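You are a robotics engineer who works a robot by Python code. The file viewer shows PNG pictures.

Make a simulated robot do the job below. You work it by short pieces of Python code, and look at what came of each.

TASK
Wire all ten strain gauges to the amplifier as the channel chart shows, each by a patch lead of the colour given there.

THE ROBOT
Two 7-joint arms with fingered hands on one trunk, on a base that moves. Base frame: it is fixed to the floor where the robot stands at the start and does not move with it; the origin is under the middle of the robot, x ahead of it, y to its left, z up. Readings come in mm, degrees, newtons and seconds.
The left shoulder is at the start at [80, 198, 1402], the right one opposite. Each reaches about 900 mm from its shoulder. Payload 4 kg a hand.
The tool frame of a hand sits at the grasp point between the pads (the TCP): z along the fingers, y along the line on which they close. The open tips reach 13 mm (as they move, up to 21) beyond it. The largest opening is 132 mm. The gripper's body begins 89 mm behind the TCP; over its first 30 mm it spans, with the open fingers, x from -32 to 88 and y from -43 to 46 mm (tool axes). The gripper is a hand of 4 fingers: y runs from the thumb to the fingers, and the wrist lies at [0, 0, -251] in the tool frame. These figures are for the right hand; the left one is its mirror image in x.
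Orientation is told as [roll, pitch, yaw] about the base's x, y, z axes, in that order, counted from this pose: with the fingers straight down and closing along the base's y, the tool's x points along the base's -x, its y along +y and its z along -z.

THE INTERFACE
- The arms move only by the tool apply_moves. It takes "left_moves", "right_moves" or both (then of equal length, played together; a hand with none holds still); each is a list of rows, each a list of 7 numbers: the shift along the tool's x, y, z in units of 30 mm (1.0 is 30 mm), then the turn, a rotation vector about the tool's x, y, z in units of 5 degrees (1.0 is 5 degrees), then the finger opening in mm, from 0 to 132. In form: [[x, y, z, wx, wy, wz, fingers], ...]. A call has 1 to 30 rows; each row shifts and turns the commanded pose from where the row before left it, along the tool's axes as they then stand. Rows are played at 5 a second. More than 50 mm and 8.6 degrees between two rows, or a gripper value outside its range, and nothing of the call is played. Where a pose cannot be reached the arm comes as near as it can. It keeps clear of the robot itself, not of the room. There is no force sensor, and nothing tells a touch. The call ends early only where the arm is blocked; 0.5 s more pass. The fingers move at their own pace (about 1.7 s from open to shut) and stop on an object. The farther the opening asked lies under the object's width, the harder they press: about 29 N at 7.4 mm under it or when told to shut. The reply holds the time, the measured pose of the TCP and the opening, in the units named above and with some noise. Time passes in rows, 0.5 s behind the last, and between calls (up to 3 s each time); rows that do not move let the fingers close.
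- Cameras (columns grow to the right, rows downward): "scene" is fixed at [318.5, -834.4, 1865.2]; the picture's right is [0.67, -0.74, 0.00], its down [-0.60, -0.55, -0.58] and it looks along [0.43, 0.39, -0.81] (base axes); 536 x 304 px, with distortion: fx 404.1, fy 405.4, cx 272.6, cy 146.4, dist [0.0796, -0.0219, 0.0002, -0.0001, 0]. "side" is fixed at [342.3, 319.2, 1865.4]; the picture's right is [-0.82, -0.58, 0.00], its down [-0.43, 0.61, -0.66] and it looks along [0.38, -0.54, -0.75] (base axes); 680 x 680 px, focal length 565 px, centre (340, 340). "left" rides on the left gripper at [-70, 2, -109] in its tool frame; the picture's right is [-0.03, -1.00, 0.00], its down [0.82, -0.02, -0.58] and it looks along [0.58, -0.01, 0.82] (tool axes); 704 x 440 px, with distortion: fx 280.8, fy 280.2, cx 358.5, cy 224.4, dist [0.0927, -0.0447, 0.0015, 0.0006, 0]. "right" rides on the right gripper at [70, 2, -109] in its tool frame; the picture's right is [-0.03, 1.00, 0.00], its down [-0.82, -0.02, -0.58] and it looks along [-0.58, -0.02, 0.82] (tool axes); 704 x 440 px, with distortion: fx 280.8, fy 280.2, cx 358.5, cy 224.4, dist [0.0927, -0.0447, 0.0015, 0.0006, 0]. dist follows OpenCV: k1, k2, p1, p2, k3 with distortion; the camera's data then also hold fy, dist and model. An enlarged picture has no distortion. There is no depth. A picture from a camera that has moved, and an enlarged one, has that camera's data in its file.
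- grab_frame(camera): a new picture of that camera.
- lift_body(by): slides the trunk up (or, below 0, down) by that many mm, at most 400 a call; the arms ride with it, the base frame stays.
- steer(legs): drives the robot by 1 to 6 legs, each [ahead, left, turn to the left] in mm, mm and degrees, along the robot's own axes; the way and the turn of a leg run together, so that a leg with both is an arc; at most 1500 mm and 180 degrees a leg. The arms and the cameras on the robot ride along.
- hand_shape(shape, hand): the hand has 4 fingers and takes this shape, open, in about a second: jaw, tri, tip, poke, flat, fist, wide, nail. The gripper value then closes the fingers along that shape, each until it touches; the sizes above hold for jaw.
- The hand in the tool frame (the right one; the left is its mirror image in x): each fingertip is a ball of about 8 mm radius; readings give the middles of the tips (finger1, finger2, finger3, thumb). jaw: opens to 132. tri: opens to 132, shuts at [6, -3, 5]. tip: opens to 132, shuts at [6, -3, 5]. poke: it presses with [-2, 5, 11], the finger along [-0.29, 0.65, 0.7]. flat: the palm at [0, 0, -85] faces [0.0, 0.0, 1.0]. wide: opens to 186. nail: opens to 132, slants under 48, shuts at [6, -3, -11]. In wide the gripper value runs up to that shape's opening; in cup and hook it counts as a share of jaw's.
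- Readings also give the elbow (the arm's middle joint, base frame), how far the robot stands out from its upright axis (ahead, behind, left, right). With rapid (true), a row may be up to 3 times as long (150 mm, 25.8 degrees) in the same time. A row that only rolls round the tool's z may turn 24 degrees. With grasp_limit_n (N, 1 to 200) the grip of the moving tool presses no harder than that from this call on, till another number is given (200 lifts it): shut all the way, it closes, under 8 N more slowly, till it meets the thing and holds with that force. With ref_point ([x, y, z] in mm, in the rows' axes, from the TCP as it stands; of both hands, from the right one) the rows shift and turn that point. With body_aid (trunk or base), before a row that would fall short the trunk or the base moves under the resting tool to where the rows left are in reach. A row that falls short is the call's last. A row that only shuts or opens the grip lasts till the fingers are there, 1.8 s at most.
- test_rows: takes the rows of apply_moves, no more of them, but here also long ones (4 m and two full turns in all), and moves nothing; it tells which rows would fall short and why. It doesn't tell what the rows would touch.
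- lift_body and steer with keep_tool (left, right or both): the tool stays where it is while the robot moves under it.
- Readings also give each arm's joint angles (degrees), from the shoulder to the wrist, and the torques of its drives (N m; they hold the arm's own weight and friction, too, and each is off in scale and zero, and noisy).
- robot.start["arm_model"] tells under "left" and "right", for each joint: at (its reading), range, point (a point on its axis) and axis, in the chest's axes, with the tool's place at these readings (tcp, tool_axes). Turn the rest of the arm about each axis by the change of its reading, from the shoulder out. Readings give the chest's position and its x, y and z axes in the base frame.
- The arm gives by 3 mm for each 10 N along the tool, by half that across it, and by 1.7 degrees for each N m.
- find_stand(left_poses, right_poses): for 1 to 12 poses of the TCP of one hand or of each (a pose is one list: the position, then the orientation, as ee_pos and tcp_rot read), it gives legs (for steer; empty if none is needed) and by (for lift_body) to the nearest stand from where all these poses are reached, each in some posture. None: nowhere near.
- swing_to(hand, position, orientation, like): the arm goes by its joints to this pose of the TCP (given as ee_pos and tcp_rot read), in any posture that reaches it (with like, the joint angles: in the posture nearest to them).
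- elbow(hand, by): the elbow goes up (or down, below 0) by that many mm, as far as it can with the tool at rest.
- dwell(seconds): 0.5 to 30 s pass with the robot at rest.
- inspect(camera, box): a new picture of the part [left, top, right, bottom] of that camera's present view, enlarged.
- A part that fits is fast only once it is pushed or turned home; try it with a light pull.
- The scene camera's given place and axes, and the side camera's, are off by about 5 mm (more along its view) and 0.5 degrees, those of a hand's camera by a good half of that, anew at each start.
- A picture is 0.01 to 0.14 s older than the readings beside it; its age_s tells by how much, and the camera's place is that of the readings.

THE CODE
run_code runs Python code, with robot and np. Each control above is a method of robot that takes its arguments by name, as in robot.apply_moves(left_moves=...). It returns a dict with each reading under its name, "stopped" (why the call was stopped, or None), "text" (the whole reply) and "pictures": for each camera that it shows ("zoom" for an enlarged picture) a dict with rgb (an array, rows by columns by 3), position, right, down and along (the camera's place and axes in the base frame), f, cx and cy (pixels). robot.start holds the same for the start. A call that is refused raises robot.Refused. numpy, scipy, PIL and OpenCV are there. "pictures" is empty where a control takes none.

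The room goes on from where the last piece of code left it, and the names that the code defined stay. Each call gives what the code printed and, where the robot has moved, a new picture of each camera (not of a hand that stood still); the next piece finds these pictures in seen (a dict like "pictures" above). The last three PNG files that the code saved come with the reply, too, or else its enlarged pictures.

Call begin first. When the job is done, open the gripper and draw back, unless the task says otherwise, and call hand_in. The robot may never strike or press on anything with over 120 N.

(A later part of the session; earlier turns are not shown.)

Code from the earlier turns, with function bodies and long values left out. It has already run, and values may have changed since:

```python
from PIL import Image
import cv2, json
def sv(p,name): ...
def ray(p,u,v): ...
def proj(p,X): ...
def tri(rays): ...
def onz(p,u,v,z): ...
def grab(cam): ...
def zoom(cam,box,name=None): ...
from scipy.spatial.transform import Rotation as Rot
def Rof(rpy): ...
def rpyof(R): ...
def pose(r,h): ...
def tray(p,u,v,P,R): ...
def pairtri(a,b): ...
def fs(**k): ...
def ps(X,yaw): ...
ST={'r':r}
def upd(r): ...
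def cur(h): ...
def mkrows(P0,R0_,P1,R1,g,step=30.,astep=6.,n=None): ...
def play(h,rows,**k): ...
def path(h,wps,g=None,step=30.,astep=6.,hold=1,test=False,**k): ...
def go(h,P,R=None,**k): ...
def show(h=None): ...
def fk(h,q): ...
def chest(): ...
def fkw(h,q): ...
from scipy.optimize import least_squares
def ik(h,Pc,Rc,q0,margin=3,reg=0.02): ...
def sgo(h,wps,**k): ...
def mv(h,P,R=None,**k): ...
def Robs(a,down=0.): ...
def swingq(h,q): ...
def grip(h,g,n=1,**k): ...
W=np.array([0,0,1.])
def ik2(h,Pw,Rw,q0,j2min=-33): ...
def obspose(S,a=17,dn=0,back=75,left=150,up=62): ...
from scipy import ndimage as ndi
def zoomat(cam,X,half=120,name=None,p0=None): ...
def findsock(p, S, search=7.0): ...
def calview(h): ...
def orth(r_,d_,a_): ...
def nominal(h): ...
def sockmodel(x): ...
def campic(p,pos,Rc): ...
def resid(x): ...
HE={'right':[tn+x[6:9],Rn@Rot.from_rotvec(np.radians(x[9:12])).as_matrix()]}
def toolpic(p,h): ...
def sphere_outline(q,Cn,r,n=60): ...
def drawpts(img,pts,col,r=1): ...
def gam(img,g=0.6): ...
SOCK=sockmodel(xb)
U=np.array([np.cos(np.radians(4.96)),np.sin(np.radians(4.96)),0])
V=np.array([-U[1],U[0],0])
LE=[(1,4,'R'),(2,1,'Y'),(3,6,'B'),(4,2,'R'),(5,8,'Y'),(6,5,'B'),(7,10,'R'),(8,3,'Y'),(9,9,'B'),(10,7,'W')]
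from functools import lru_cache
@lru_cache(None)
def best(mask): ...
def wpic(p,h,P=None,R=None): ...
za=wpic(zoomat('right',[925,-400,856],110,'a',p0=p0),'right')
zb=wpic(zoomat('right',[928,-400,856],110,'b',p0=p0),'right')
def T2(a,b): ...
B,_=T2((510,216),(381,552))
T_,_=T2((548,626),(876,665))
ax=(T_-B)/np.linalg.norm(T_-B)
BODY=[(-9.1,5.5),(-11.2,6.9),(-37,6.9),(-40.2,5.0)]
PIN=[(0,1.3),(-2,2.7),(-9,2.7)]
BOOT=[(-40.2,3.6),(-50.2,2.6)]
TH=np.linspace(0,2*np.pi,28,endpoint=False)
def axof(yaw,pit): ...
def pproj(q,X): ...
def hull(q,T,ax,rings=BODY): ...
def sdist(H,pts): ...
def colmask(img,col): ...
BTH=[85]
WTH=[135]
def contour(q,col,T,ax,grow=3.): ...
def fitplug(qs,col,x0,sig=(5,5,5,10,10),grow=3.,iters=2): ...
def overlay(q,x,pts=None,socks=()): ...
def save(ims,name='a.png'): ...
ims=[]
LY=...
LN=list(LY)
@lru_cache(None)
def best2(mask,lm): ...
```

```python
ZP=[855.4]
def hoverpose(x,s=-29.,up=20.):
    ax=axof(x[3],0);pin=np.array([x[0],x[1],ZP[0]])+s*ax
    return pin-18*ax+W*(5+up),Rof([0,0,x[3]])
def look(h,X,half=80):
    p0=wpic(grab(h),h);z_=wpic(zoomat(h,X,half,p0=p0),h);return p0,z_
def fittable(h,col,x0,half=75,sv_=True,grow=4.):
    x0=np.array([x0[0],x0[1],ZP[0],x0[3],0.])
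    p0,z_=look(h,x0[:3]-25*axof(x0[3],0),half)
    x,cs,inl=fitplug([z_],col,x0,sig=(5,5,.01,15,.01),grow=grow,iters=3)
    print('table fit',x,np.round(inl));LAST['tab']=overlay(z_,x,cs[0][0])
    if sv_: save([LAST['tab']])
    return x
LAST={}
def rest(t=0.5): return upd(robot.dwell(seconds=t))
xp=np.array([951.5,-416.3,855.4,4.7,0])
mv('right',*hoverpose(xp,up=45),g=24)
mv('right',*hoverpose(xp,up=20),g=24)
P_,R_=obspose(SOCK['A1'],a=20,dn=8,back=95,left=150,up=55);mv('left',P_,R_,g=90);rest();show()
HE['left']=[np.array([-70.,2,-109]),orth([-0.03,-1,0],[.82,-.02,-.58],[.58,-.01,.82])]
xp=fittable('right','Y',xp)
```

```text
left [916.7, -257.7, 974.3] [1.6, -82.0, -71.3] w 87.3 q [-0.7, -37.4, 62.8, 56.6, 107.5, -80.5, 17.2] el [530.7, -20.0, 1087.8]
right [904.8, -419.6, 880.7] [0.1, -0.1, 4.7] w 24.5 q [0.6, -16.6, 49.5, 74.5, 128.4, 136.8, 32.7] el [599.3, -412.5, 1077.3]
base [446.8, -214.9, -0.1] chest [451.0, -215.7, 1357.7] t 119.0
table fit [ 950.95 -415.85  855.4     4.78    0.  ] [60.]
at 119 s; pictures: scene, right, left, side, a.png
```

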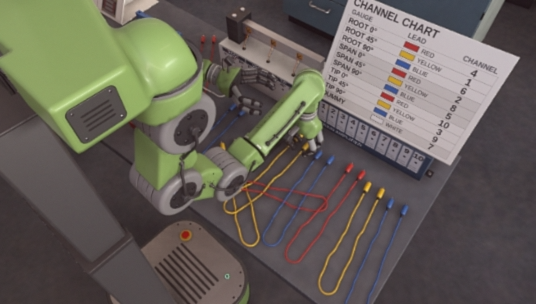

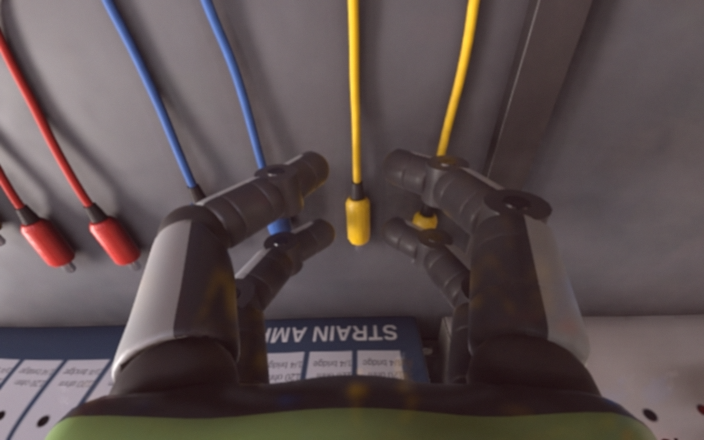

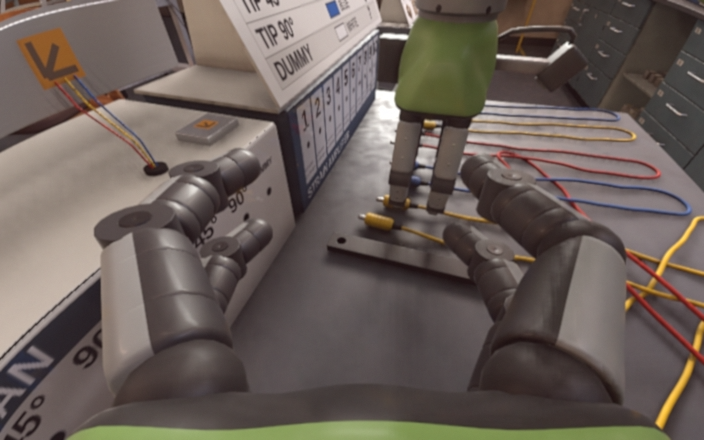

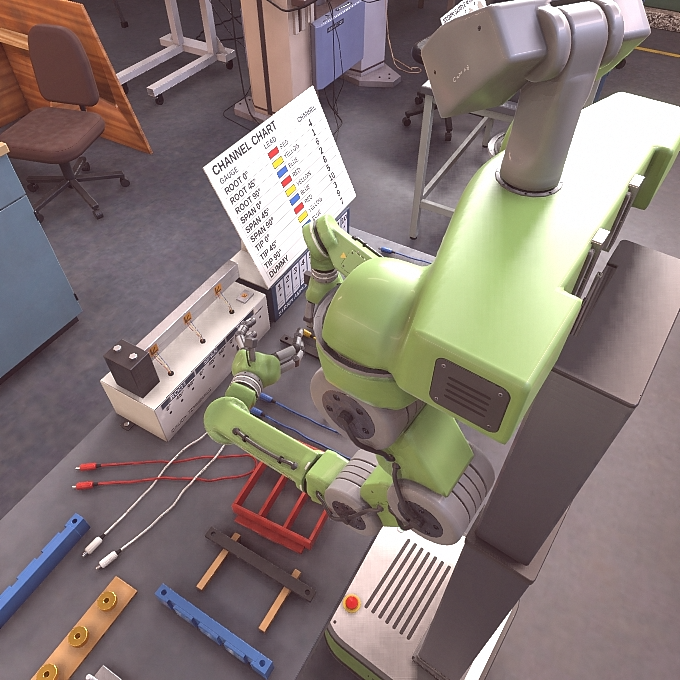

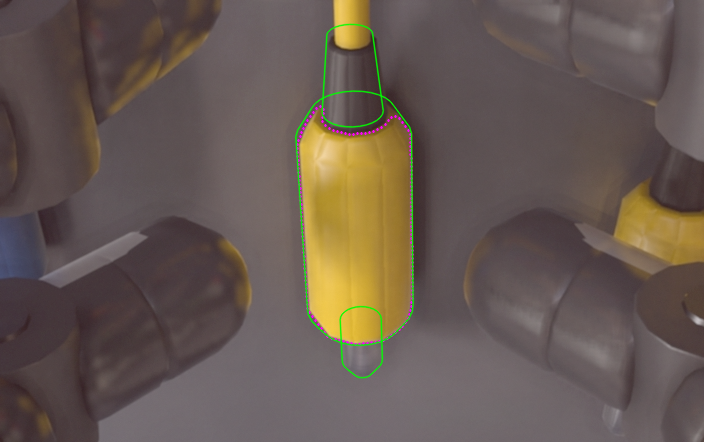

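```python
def rel(h,d,step=5.,hold=0,**k):
    P,R=cur(h);return go(h,P+np.array(d,float),R,step=step,hold=hold,**k)
mv('right',*hoverpose(xp,up=6),step=8);rest()
def track(h,X):
    p=grab('left');return p
pl0=wpic(grab('left'),'left')
for i in range(8):
    r=ST['r'];z_=wpic(zoomat('right',xp[:3]-25*axof(xp[3],0),75),'right')
    m=colmask(z_['rgb'],'Y');lab,n=ndi.label(m);k=lab[221,352];ys,xs=np.nonzero(lab==k)
    print(r['right_ee_pos'],r['right_joint torques'][1:4],r['right_fingertips'][1],'front v/f %.2f'%((ys.max()-z_['cy'])/z_['f']*1000))
    if i<7: rel('right',[0,0,-1])
save([gam(wpic(zoomat('left',xp[:3]-35*axof(xp[3],0),70),'left')['rgb'],.7),gam(z_['rgb'],.7)])
```

```text
[904.2, -420.3, 865.6] [11.56, 9.91, 5.11] [-18.0, 20.1, 4.8] front v/f 135.16
[904.8, -420.8, 866.3] [12.08, 9.48, 5.16] [-18.0, 20.1, 4.8] front v/f 134.67
[904.9, -420.8, 866.4] [10.97, 9.99, 5.43] [-18.0, 20.1, 4.8] front v/f 134.22
[905.1, -421.6, 863.8] [10.67, 9.84, 5.32] [-18.0, 20.1, 4.8] front v/f 136.93
[905.1, -421.6, 863.8] [10.04, 9.27, 5.24] [-18.0, 20.1, 4.8] front v/f 141.94
[905.0, -421.6, 863.6] [10.37, 8.72, 4.01] [-18.0, 20.1, 4.8] front v/f 143.44
[905.3, -420.3, 863.6] [8.19, 7.92, 3.84] [-17.8, 18.8, 5.0] front v/f 142.23
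[905.8, -420.4, 863.7] [8.48, 7.64, 3.56] [-17.8, 18.8, 5.0] front v/f 138.68
at 124 s; pictures: scene, right, side, a.png
```

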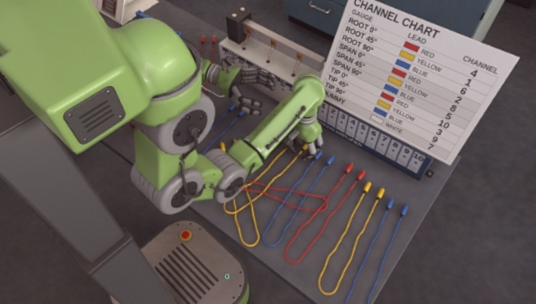

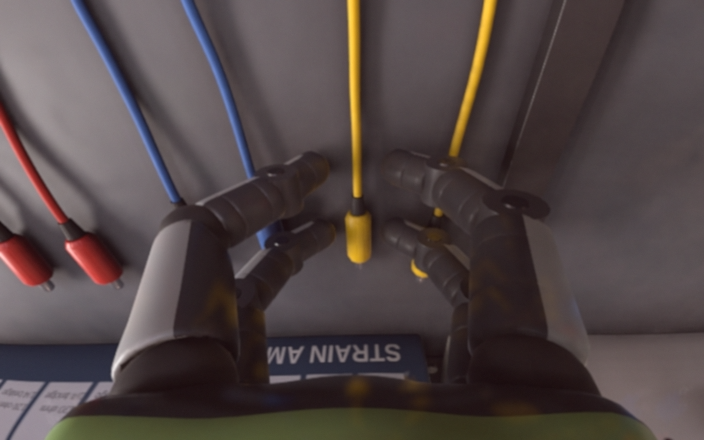

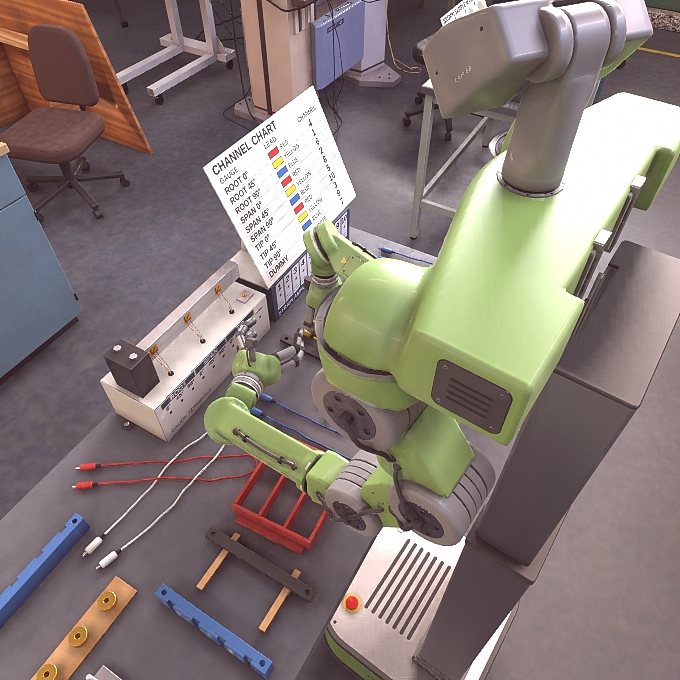

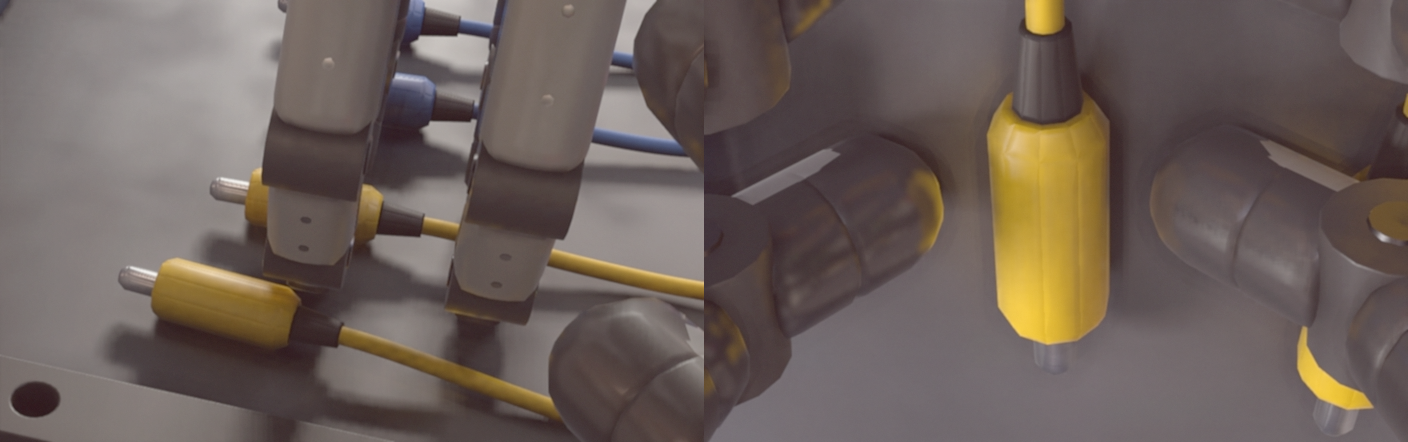

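```python
rel('right',[0,0,9]);grip('right',18,3);rest()
print(ST['r']['right_ee_pos'],ST['r']['right_joint torques'][1:4])
P_,R_=hoverpose(xp,up=4);mv('right',P_,R_,step=4);rest()
def probe():
    r=ST['r'];z_=wpic(zoomat('right',xp[:3]-25*axof(xp[3],0),75),'right')
    m=colmask(z_['rgb'],'Y');lab,n=ndi.label(m);k=lab[221,352];ys,xs=np.nonzero(lab==k)
    print(r['right_ee_pos'],r['right_joint torques'][1:4],[f[1] for f in r['right_fingertips']],'front v/f %.2f'%((ys.max()-z_['cy'])/z_['f']*1000));return z_
for i in range(6):
    z_=probe()
    if i<5: rel('right',[0,0,-1.2],hold=2)
save([gam(wpic(zoomat('left',xp[:3]-35*axof(xp[3],0),70),'left')['rgb'],.7),gam(z_['rgb'],.7)])
```

```text
[904.8, -421.9, 870.1] [11.51, 10.13, 5.0]
[904.6, -419.0, 864.0] [9.67, 9.27, 4.7] [16.9, 17.0, -16.5, -17.6] front v/f 143.38
[904.5, -418.7, 864.0] [9.45, 8.3, 3.87] [15.9, 17.0, -16.5, -17.6] front v/f 143.38
[904.5, -418.9, 863.8] [7.24, 7.49, 3.39] [16.5, 17.0, -16.5, -17.6] front v/f 144.66
[904.5, -418.9, 864.0] [5.37, 5.85, 3.06] [16.5, 17.0, -16.5, -16.2] front v/f 144.13
[904.5, -418.6, 863.9] [5.33, 5.55, 2.66] [16.5, 17.0, -16.5, -19.2] front v/f 143.39
[904.7, -419.0, 864.1] [5.41, 4.88, 1.79] [16.5, 17.6, -16.5, -16.5] front v/f 142.23
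at 132 s; pictures: scene, right, side, a.png
```

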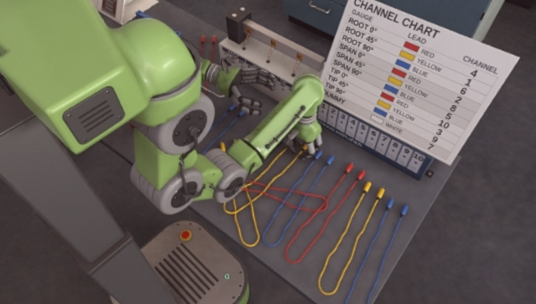

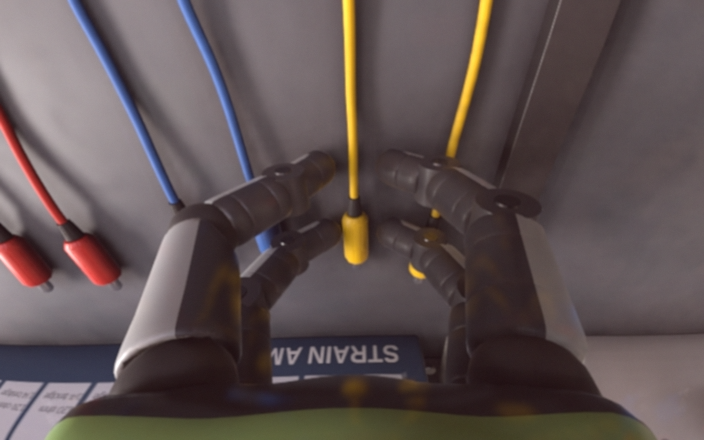

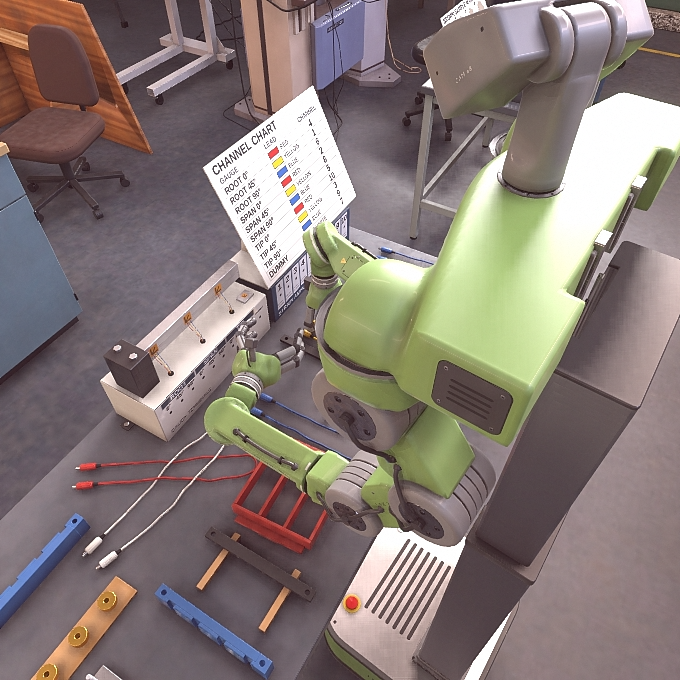

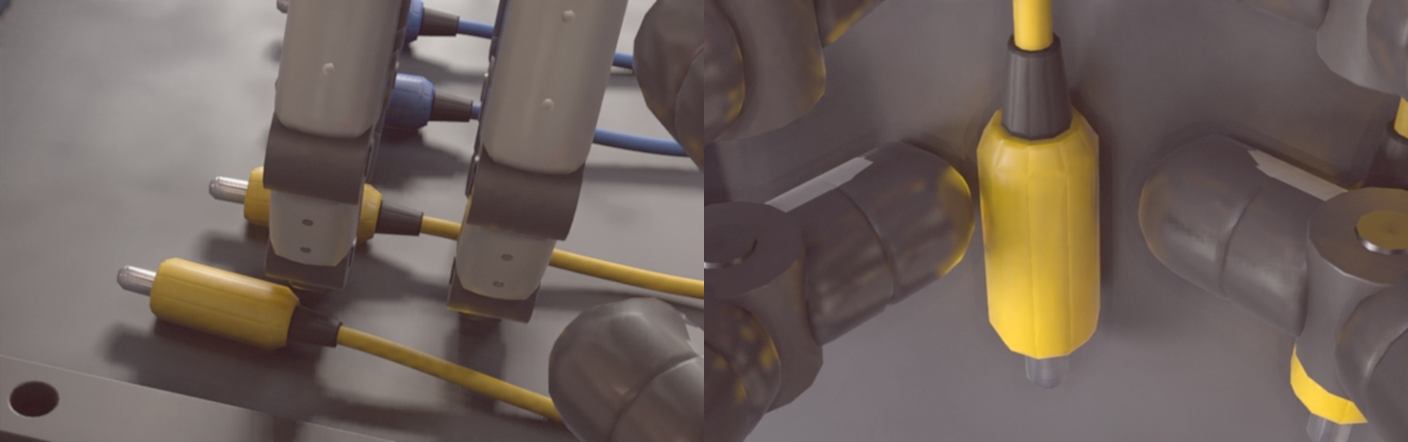

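```python
ZP[0]=857.0;ZG=[864.3]
rel('right',[0,-1.0,9]);rest();print(ST['r']['right_ee_pos'])
P,R=cur('right');rel('right',[0,0,ZG[0]-P[2]],step=2,hold=2);probe()
grip('right',0,3);print(ST['r']['right_gripper_width'],ST['r']['right_fingertips']);z1=probe()
rel('right',[0,0,40],step=8,hold=2);print(ST['r']['right_gripper_width'],ST['r']['right_fingertips'])
P,R=cur('right');X=P+R@[-10,0,5]
save([gam(z1['rgb'],.7),gam(zoom('right',[240,130,470,290])['rgb'],.7)])
save([gam(wpic(zoomat('left',X,70),'left')['rgb'],.7)],'b.png')
```

```text
[903.0, -419.6, 867.5]
[903.1, -420.1, 864.0] [9.92, 8.83, 4.42] [16.8, 16.7, -16.5, -17.1] front v/f 144.44
0.1 [[17.7, 8.8, 7.2], [-17.5, 13.1, 5.2], [-18.1, -13.7, 5.1], [19.2, -5.9, 7.1]]
[904.4, -420.4, 866.1] [8.84, 7.62, 3.18] [8.8, 13.1, -13.7, -5.9] front v/f 143.00
0.1 [[17.9, 4.9, 4.1], [-17.5, 8.0, 3.4], [-18.4, -9.3, 4.5], [18.6, -1.9, 4.3]]
at 137 s; pictures: scene, right, side, a.png, b.png
```

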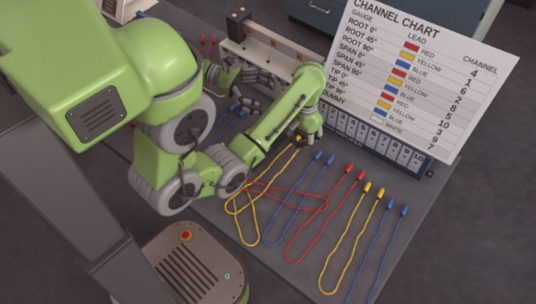

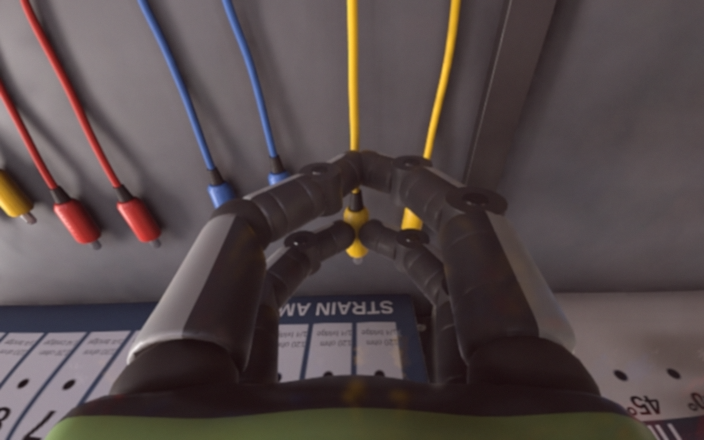

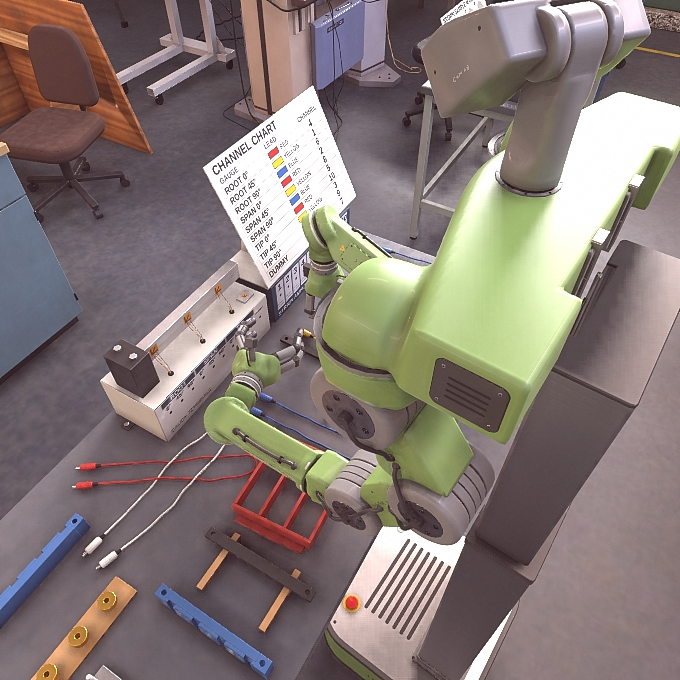

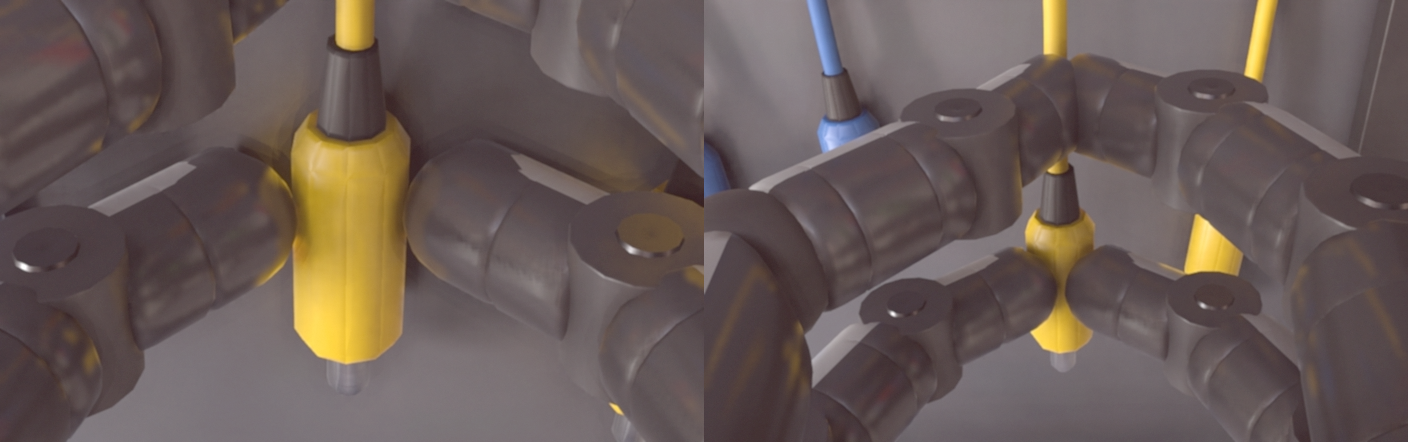

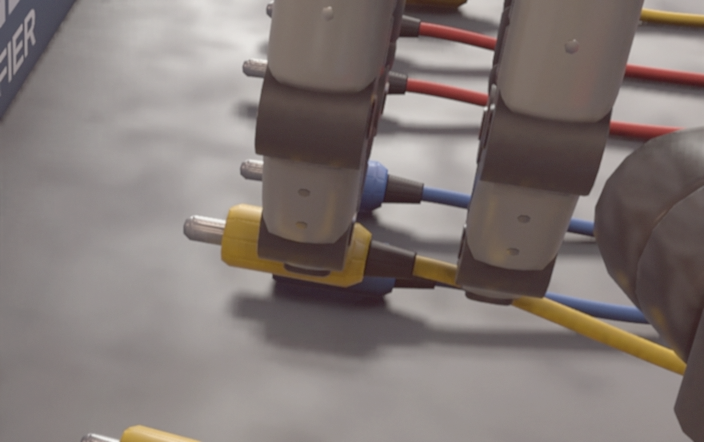

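```python
def register(h,keys,p0=None,zs=(),verbose=False):
    # returns world shift of the camera so that sockets match
    obs=[]
    for q,sg in [(p0,0.25)]+[(z_,0.6) for z_ in zs]:
        for k in keys:
            uv=findsock(q,SOCK[k],search=6.)
            if uv is not None: obs.append((q,k,uv,sg))
    def f(d):
        out=[(proj(q,SOCK[k]-d)[0]-uv)/sg for q,k,uv,sg in obs]
        return np.concatenate(out+[d/2.5])
    if not obs: print('no sockets',h);return np.zeros(3),[]
    s=least_squares(f,np.zeros(3),loss='soft_l1')
    if verbose: print(h,'reg',s.x,[(k,'z' if sg>.5 else 'f') for q,k,uv,sg in obs],np.abs(s.fun[:-3]).max().round(1))
    return s.x,obs
def shifted(q,d):
    q=dict(q);q['position']=q['position']+d;return q
for i in range(3):
    rest(1.0);print(ST['r']['right_fingertips'])
P,R=cur('right');X=P+R@[-25,0,8]
p0l,zl=look('left',X,70);p0r,zr=look('right',X,70)
dl,_=register('left',list(SOCK),p0l,verbose=True);dr,_=register('right',list(SOCK),p0r,verbose=True)
zl=shifted(zl,dl);zr=shifted(zr,dr)
x,cs,inl=fitplug([zr,zl],'Y',[*(P+dr+R@[-47,0,9]),4.7,0]);print(x,inl,'tip in tool',R.T@(x[:3]-P-dr))
save([overlay(zr,x,cs[0][0]),overlay(zl,x,cs[1][0])])
```

```text
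[[17.9, 4.9, 4.1], [-17.5, 8.0, 3.4], [-18.4, -9.3, 4.5], [18.6, -1.9, 4.3]]
[[17.9, 4.9, 4.1], [-17.5, 8.0, 3.4], [-18.4, -9.3, 4.5], [18.6, -1.9, 4.3]]
[[17.9, 4.9, 4.1], [-17.5, 8.0, 3.4], [-18.4, -9.3, 4.5], [18.6, -1.9, 4.3]]
left reg [-2.55  3.17  0.65] [('A1', 'f'), ('A2', 'f'), ('A3', 'f'), ('G9', 'f'), ('G10', 'f')] 1.5
right reg [ 0.46 -0.16  1.1 ] [('A7', 'f'), ('G7', 'f'), ('A8', 'f'), ('G8', 'f')] 1.6
[ 950.78 -417.41  889.12    4.18   -4.01] [29.830622786019912, 27.231531388447817] tip in tool [-46.13  -0.94  15.41]
at 140 s; pictures: scene, side, a.png
```

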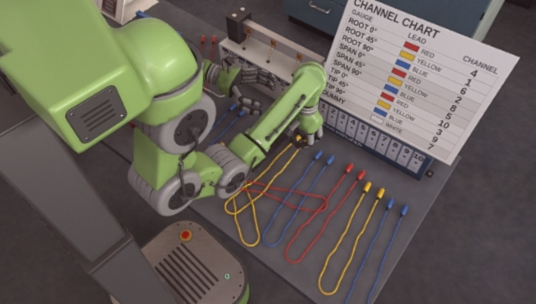

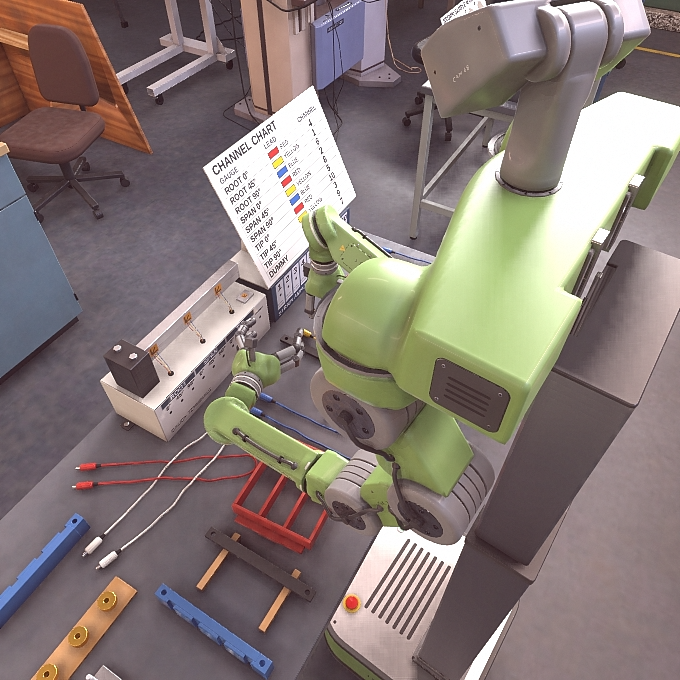

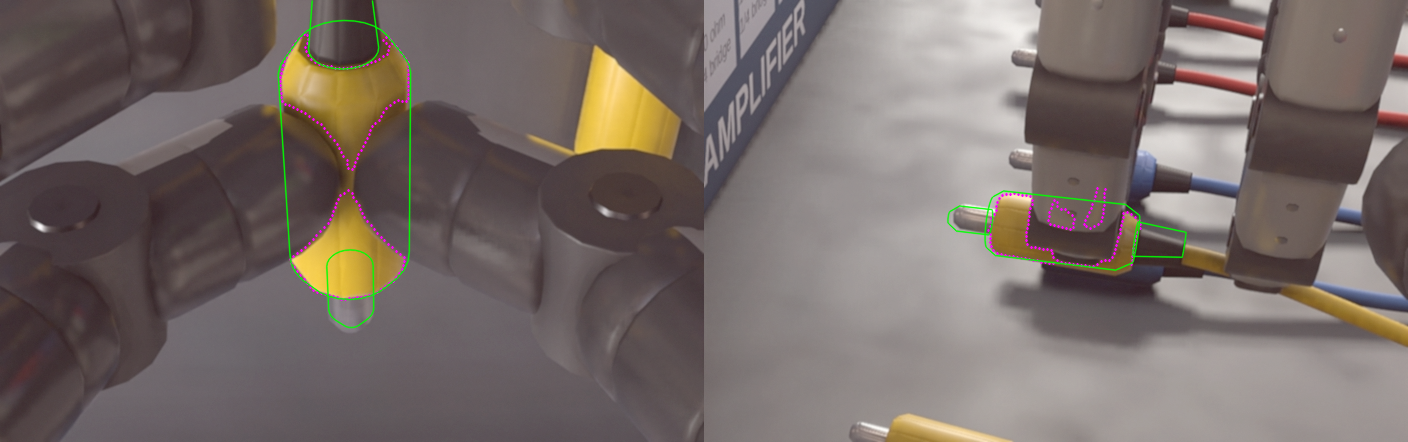

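```python
P,R=cur('right');mv('right',[P[0],P[1],873.5],step=8)
grip('right',20,3);rel('right',[0,0,10]);rest()
xp=fittable('right','Y',xp)
P_,R_=hoverpose(xp,up=0);P_[2]=863.6;mv('right',P_,R_,step=4,hold=2);probe()
grip('right',0,3,grasp_limit_n=8);print(ST['r']['right_gripper_width'],ST['r']['right_fingertips'],ST['r']['t']);z1=probe()
rest(1.0);print(ST['r']['right_fingertips'])
rel('right',[0,0,40],step=6,hold=2);print(ST['r']['right_gripper_width'],ST['r']['right_fingertips'])
rest(1.0);print(ST['r']['right_fingertips'])
def held(col='Y',yaw=None,z0=8,keys=None):
    P,R=cur('right');X=P+R@[-25,0,8]
    p0l,zl=look('left',X,70);p0r,zr=look('right',X,70)
    dl,_=register('left',list(SOCK),p0l,verbose=True);dr,_=register('right',list(SOCK),p0r,verbose=True)
    zl=shifted(zl,dl);zr=shifted(zr,dr)
    x,cs,inl=fitplug([zr,zl],col,[*(P+dr+R@[-47,0,z0]),rpyof(R)[2],0]);print(x,inl,'tip in tool',R.T@(x[:3]-P-dr))
    save([overlay(zr,x,cs[0][0]),overlay(zl,x,cs[1][0])]);return x
x=held()
```

```text
table fit [ 949.32 -417.55  857.      6.37    0.  ] [57.]
[902.2, -422.6, 864.3] [11.17, 9.79, 5.51] [18.5, 17.2, -17.8, -18.1] front v/f 157.96
0.2 [[17.9, 6.9, 6.2], [-17.5, 12.3, 3.8], [-18.4, -11.1, 4.5], [19.5, -4.9, 5.6]] 147.0
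[900.8, -423.6, 866.1] [10.13, 8.74, 4.91] [6.9, 12.3, -11.1, -4.9] front v/f 152.01
[[17.9, 6.9, 6.2], [-17.6, 12.2, 4.7], [-18.4, -11.1, 4.5], [19.5, -4.9, 5.6]]
0.2 [[17.9, 6.9, 6.2], [-17.6, 12.2, 4.7], [-18.4, -11.1, 4.5], [19.5, -4.9, 5.6]]
[[17.9, 6.9, 6.2], [-17.6, 12.2, 4.7], [-18.4, -11.1, 4.5], [19.5, -4.9, 5.6]]
left reg [-2.53  3.16  0.67] [('A1', 'f'), ('A2', 'f'), ('A3', 'f'), ('G9', 'f'), ('G10', 'f')] 1.5
right reg [ 1.14 -1.29 -0.81] [('A7', 'f'), ('G7', 'f'), ('A8', 'f'), ('G8', 'f')] 2.0
[ 950.86 -417.54  891.89    5.12   -3.63] [35.909326172816726, 16.494200696631378] tip in tool [-49.76  -0.04  12.43]
at 151 s; pictures: scene, right, side, a.png
```

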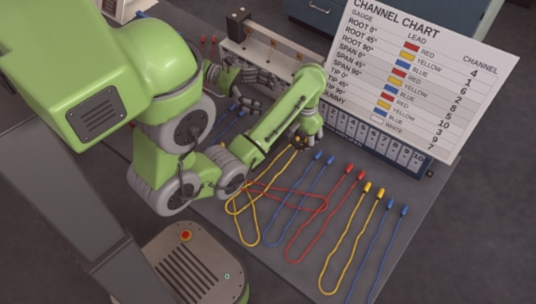

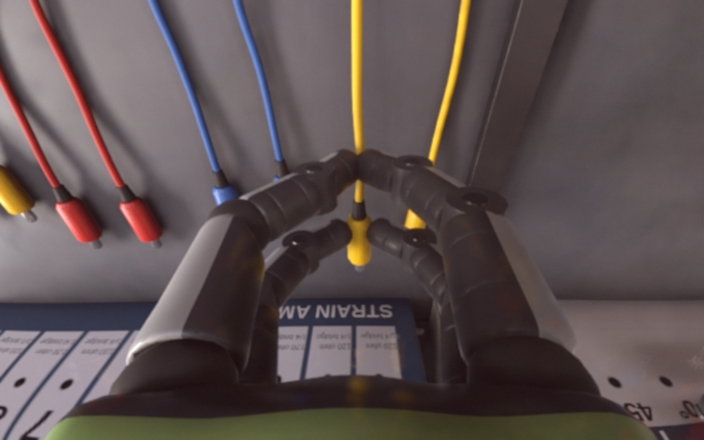

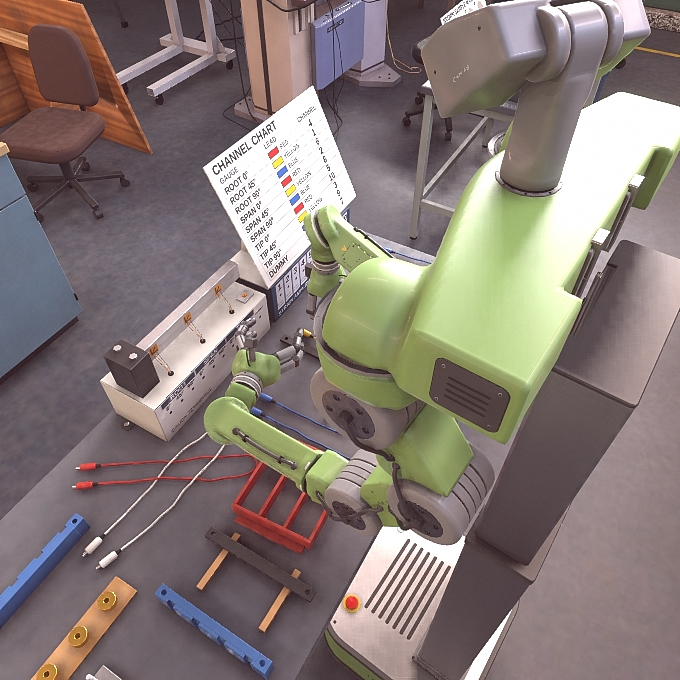

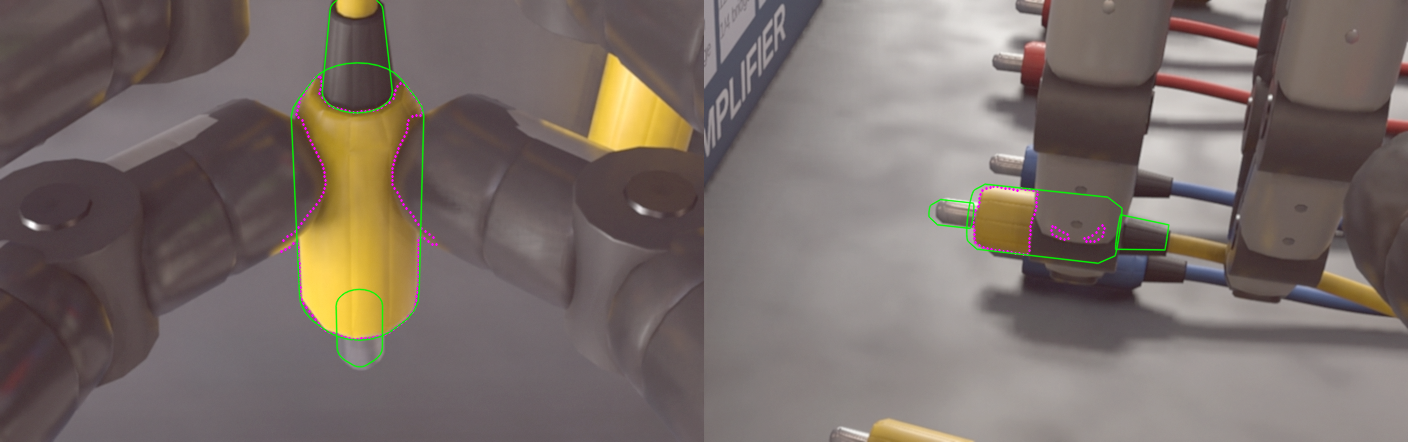

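```python
Rs=[];ts=[]
for i in range(3):
    rest();p=grab('left');P,R=cur('left');Rs.append(R.T@orth(p['right'],p['down'],p['along']));ts.append(R.T@(p['position']-P))
HE['left']=[np.mean(ts,0),Rot.from_matrix(Rs).mean().as_matrix()];print(HE['left'][0])
def colmask(img,col):
    f=cv2.GaussianBlur(img.astype(np.float32),(0,0),0.8);R_,G_,B_=f[...,0],f[...,1],f[...,2];s=f.sum(2)+30
    if col=='Y': return ((np.minimum(R_,G_*1.25)-B_)/s>0.135)&(G_>0.55*R_)&(R_>75)
    if col=='R': return ((R_-np.maximum(G_,B_))/s>0.13)&(G_<0.62*R_)&(R_>70)
    if col=='B': return ((B_-R_)/s>0.07)&(B_>BTH[0])
    if col=='W': return (f.min(2)>WTH[0])
def rotto(a,b):
    v=np.cross(a,b);s=np.linalg.norm(v)
    return np.eye(3) if s<1e-9 else Rot.from_rotvec(v/s*np.arctan2(s,a@b)).as_matrix()
H_={}  # plug in tool: tip, axis
P,R=cur('right');H_['tip']=np.array([-49.5,0,12.4]);H_['ax']=R.T@axof(5.1,-3.6)
def handfor(Tdes,axdes=None,roll=0.):
    axdes=U if axdes is None else axdes
    Rb=Rof([0,0,np.degrees(np.arctan2(axdes[1],axdes[0]))]);Rn_=rotto(Rb@H_['ax'],axdes)@Rb
    Rn_=Rot.from_rotvec(np.radians(roll)*axdes).as_matrix()@Rn_
    return Tdes-Rn_@H_['tip'],Rn_
def near(key,n=3):
    i=int(key[1:]);return [k for k in SOCK if np.linalg.norm(SOCK[k]-SOCK[key])<34*n+5]
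def measure(key,col,half=(62,62),sv_=True,sig=(4,4,4,6,6),verbose=True):
    P,R=cur('right');S=SOCK[key];T0=P+R@H_['tip'];a0=R@H_['ax']
    X=(T0-42*a0+S+4*U)/2 if np.linalg.norm(T0-S)<30 else T0-20*a0
    p0l,zl=look('left',X,half[1]);p0r,zr=look('right',X,half[0])
    dl,ol=register('left',near(key,4),p0l,[zl],verbose);dr,orr=register('right',near(key,6),p0r,[zr],verbose)
    zl=shifted(zl,dl);zr=shifted(zr,dr)
    x0=[*(T0+dr),np.degrees(np.arctan2(a0[1],a0[0])),np.degrees(np.arcsin(a0[2]))]
    x,cs,inl=fitplug([zr,zl],col,x0,sig=sig)
    e=x[:3]-S;tt=R.T@(x[:3]-P-dr)
    print(f"{key}: gap {-e@U:.2f} left {e@V:.2f} up {e@W:.2f} yaw {x[3]-4.96:.2f} pitch {x[4]:.2f} inl {np.round(inl)} tip/tool {tt} roll {rpyof(Rot.from_euler('z',-4.96,degrees=True).as_matrix()@R)[0]:.1f}")
    LAST.update(x=x,dr=dr,zr=zr,zl=zl,tt=tt,ax=R.T@axof(*x[3:]),ims=[overlay(zr,x,cs[0][0],[SOCK[k] for k in near(key,1)]),overlay(zl,x,cs[1][0],[SOCK[k] for k in near(key,1)])])
    if sv_: save(LAST['ims'])
    return x
def accept(): H_['tip']=LAST['tt'].copy();H_['ax']=LAST['ax'].copy()
S=SOCK['A1'];P,R=cur('right')
sgo('right',[(P+[0,0,25],R),handfor(S-30*U),handfor(S-14*U)],step=12);rest()
x=measure('A1','Y')
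save([np.array(Image.fromarray(gam(LAST['zr']['rgb'],.7)).resize((1408,884),Image.LANCZOS))],'b.png')
save([np.array(Image.fromarray(gam(LAST['zl']['rgb'],.7)).resize((1408,884),Image.LANCZOS))],'c.png')
```

```text
[ -68.35    0.3  -110.28]
left reg [-0.18  2.52  1.69] [('A1', 'f'), ('A2', 'f'), ('G9', 'f'), ('G10', 'f'), ('A1', 'z'), ('A2', 'z')] 2.7
right reg [-0.33 -1.5   0.5 ] [('A1', 'f'), ('A2', 'f'), ('A5', 'f'), ('A6', 'f'), ('A7', 'f'), ('G7', 'f'), ('G8', 'f'), ('G9', 'f'), ('A1', 'z'), ('A2', 'z')] 4.8
A1: gap 12.89 left -2.83 up 0.90 yaw -2.27 pitch 3.01 inl [26. 21.] tip/tool [-49.32  -0.58  11.58] roll -0.3
at 156 s; pictures: scene, right, side, a.png, b.png, c.png
```

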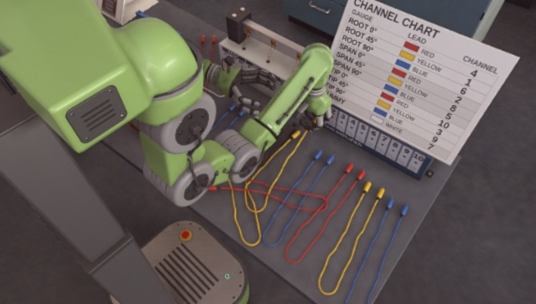

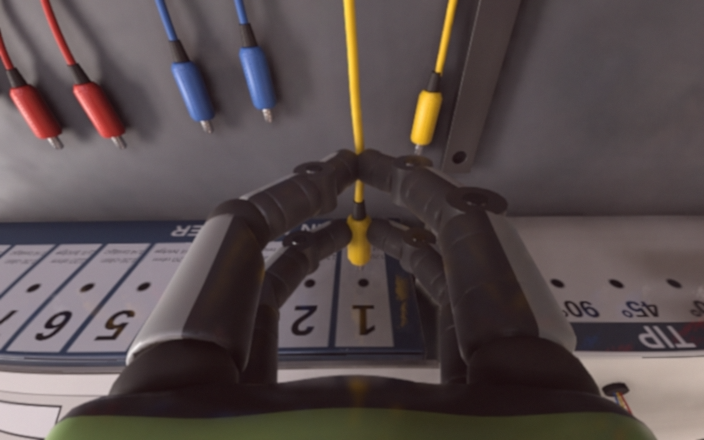

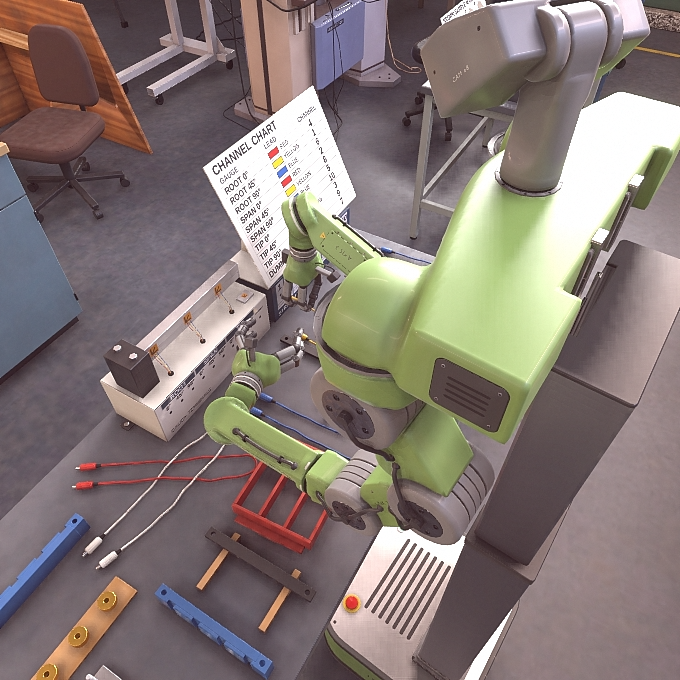

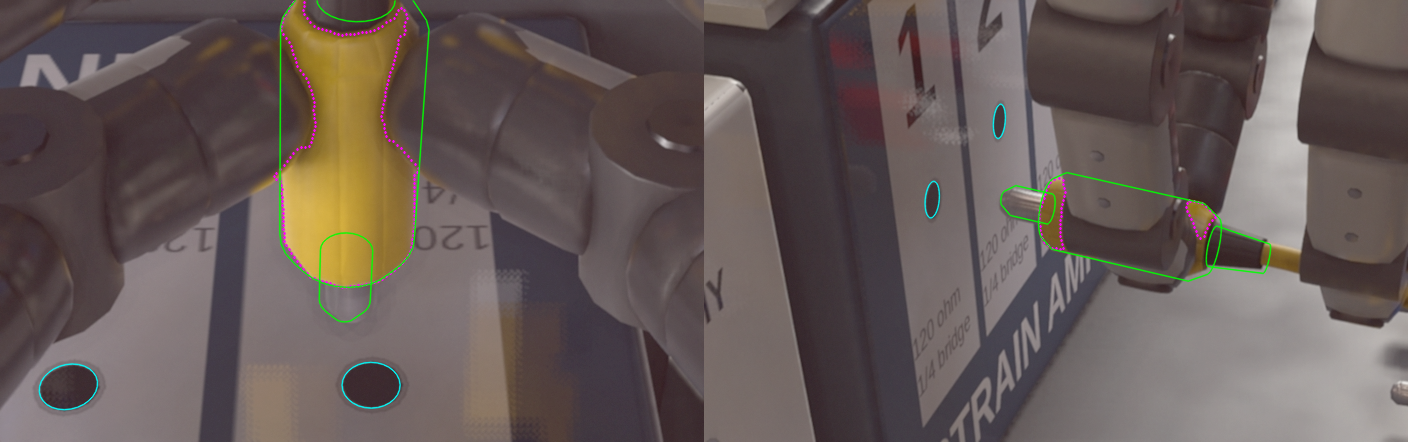

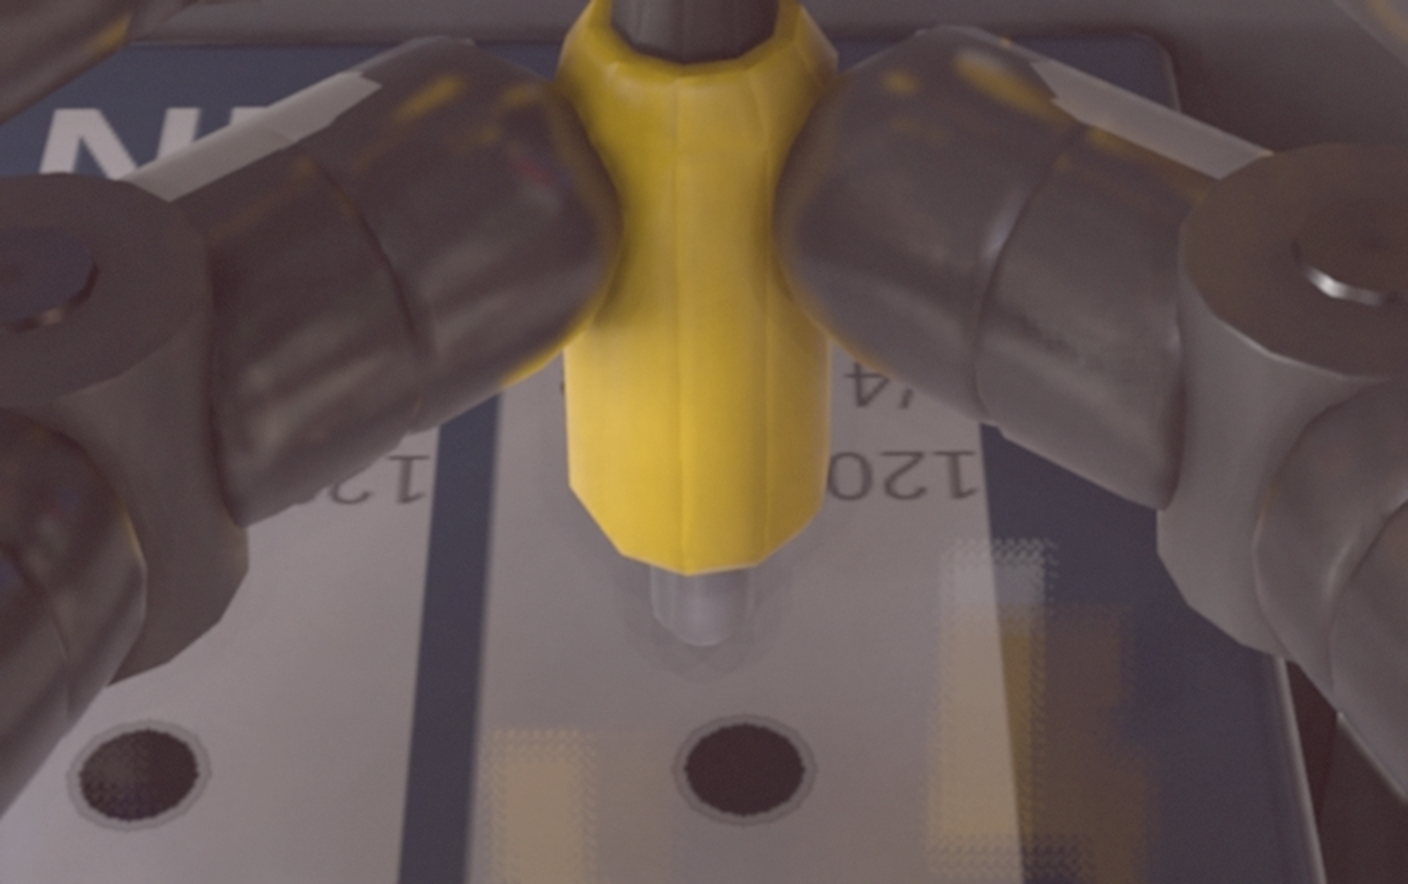

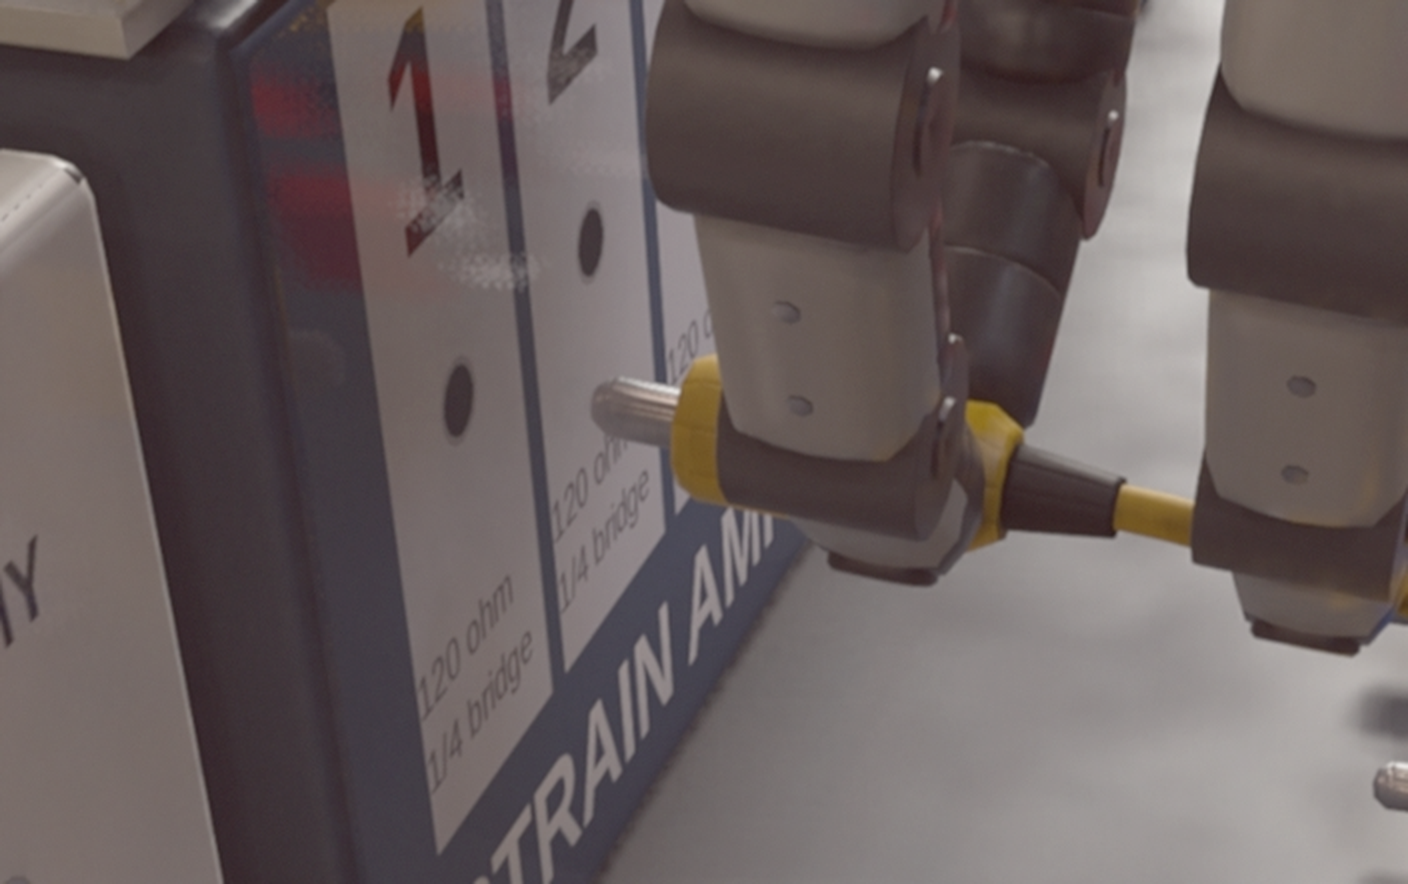

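```python
zl,zr=LAST['zl'],LAST['zr'];S=SOCK['A1']
def h2(q,u,v): return ray(q,u/2-.25,v/2-.25)
Tt,e=tri([h2(zl,592,404),h2(zr,703,636)]);print('tip',np.array([(Tt-S)@U,(Tt-S)@V,(Tt-S)@W]),e)
def onV(q,u,v,X0):
    o,d=h2(q,u,v);return o+d*((X0-o)@V)/(d@V)
Bb=onV(zl,1120,508,Tt);print('boot',np.array([(Bb-S)@U,(Bb-S)@V,(Bb-S)@W]),np.linalg.norm(Bb-Tt))
ax=(Tt-Bb)/np.linalg.norm(Tt-Bb)
for q,L in [(zl,[('bs',1125,481),('bs',1116,535),('bb',1022,446),('bb',1003,528),('pin',660,382),('pin',655,443),('pin2',617,377),('pin2',610,431),('fch',716,356),('fr',690,370),('rch',996,403),('rear',1024,433),('rch',978,548),('rear',1002,535)]),(zr,[('fch',570,484),('fch',826,496),('rch',560,66),('rch',837,52),('pin',652,590),('pin',752,590)])]:
    for nm,u,v in L:
        o,d=h2(q,u,v);n=np.cross(d,ax);n/=np.linalg.norm(n)
        s_=np.linalg.lstsq(np.stack([ax,-d],1),o-Tt,rcond=None)[0][0];print(nm,round(s_,1),round((o-Tt)@n,2),end=' | ')
    print()
```

```text
tip [-12.34  -2.     0.74] [0.2996180650385068, 0.2996180650384893]
boot [-62.32  -2.    -1.59] 50.039232192699465
bs -50.0 2.36 | bs -50.2 -2.36 | bb -40.3 3.58 | bb -40.0 -3.71 | pin -6.3 2.88 | pin -6.7 -2.48 | pin2 -2.2 2.57 | pin2 -2.3 -2.23 | fch -11.1 6.06 | fr -8.9 4.42 | rch -37.3 6.77 | rear -40.2 4.71 | rch -38.1 -5.86 | rear -40.0 -4.33 | 
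fch -11.1 6.76 | fch -9.9 -6.4 | rch -37.3 6.31 | rch -37.9 -6.56 | pin -3.1 2.7 | pin -3.0 -2.58 |
at 156 s; pictures: none, as the robot has not moved
```

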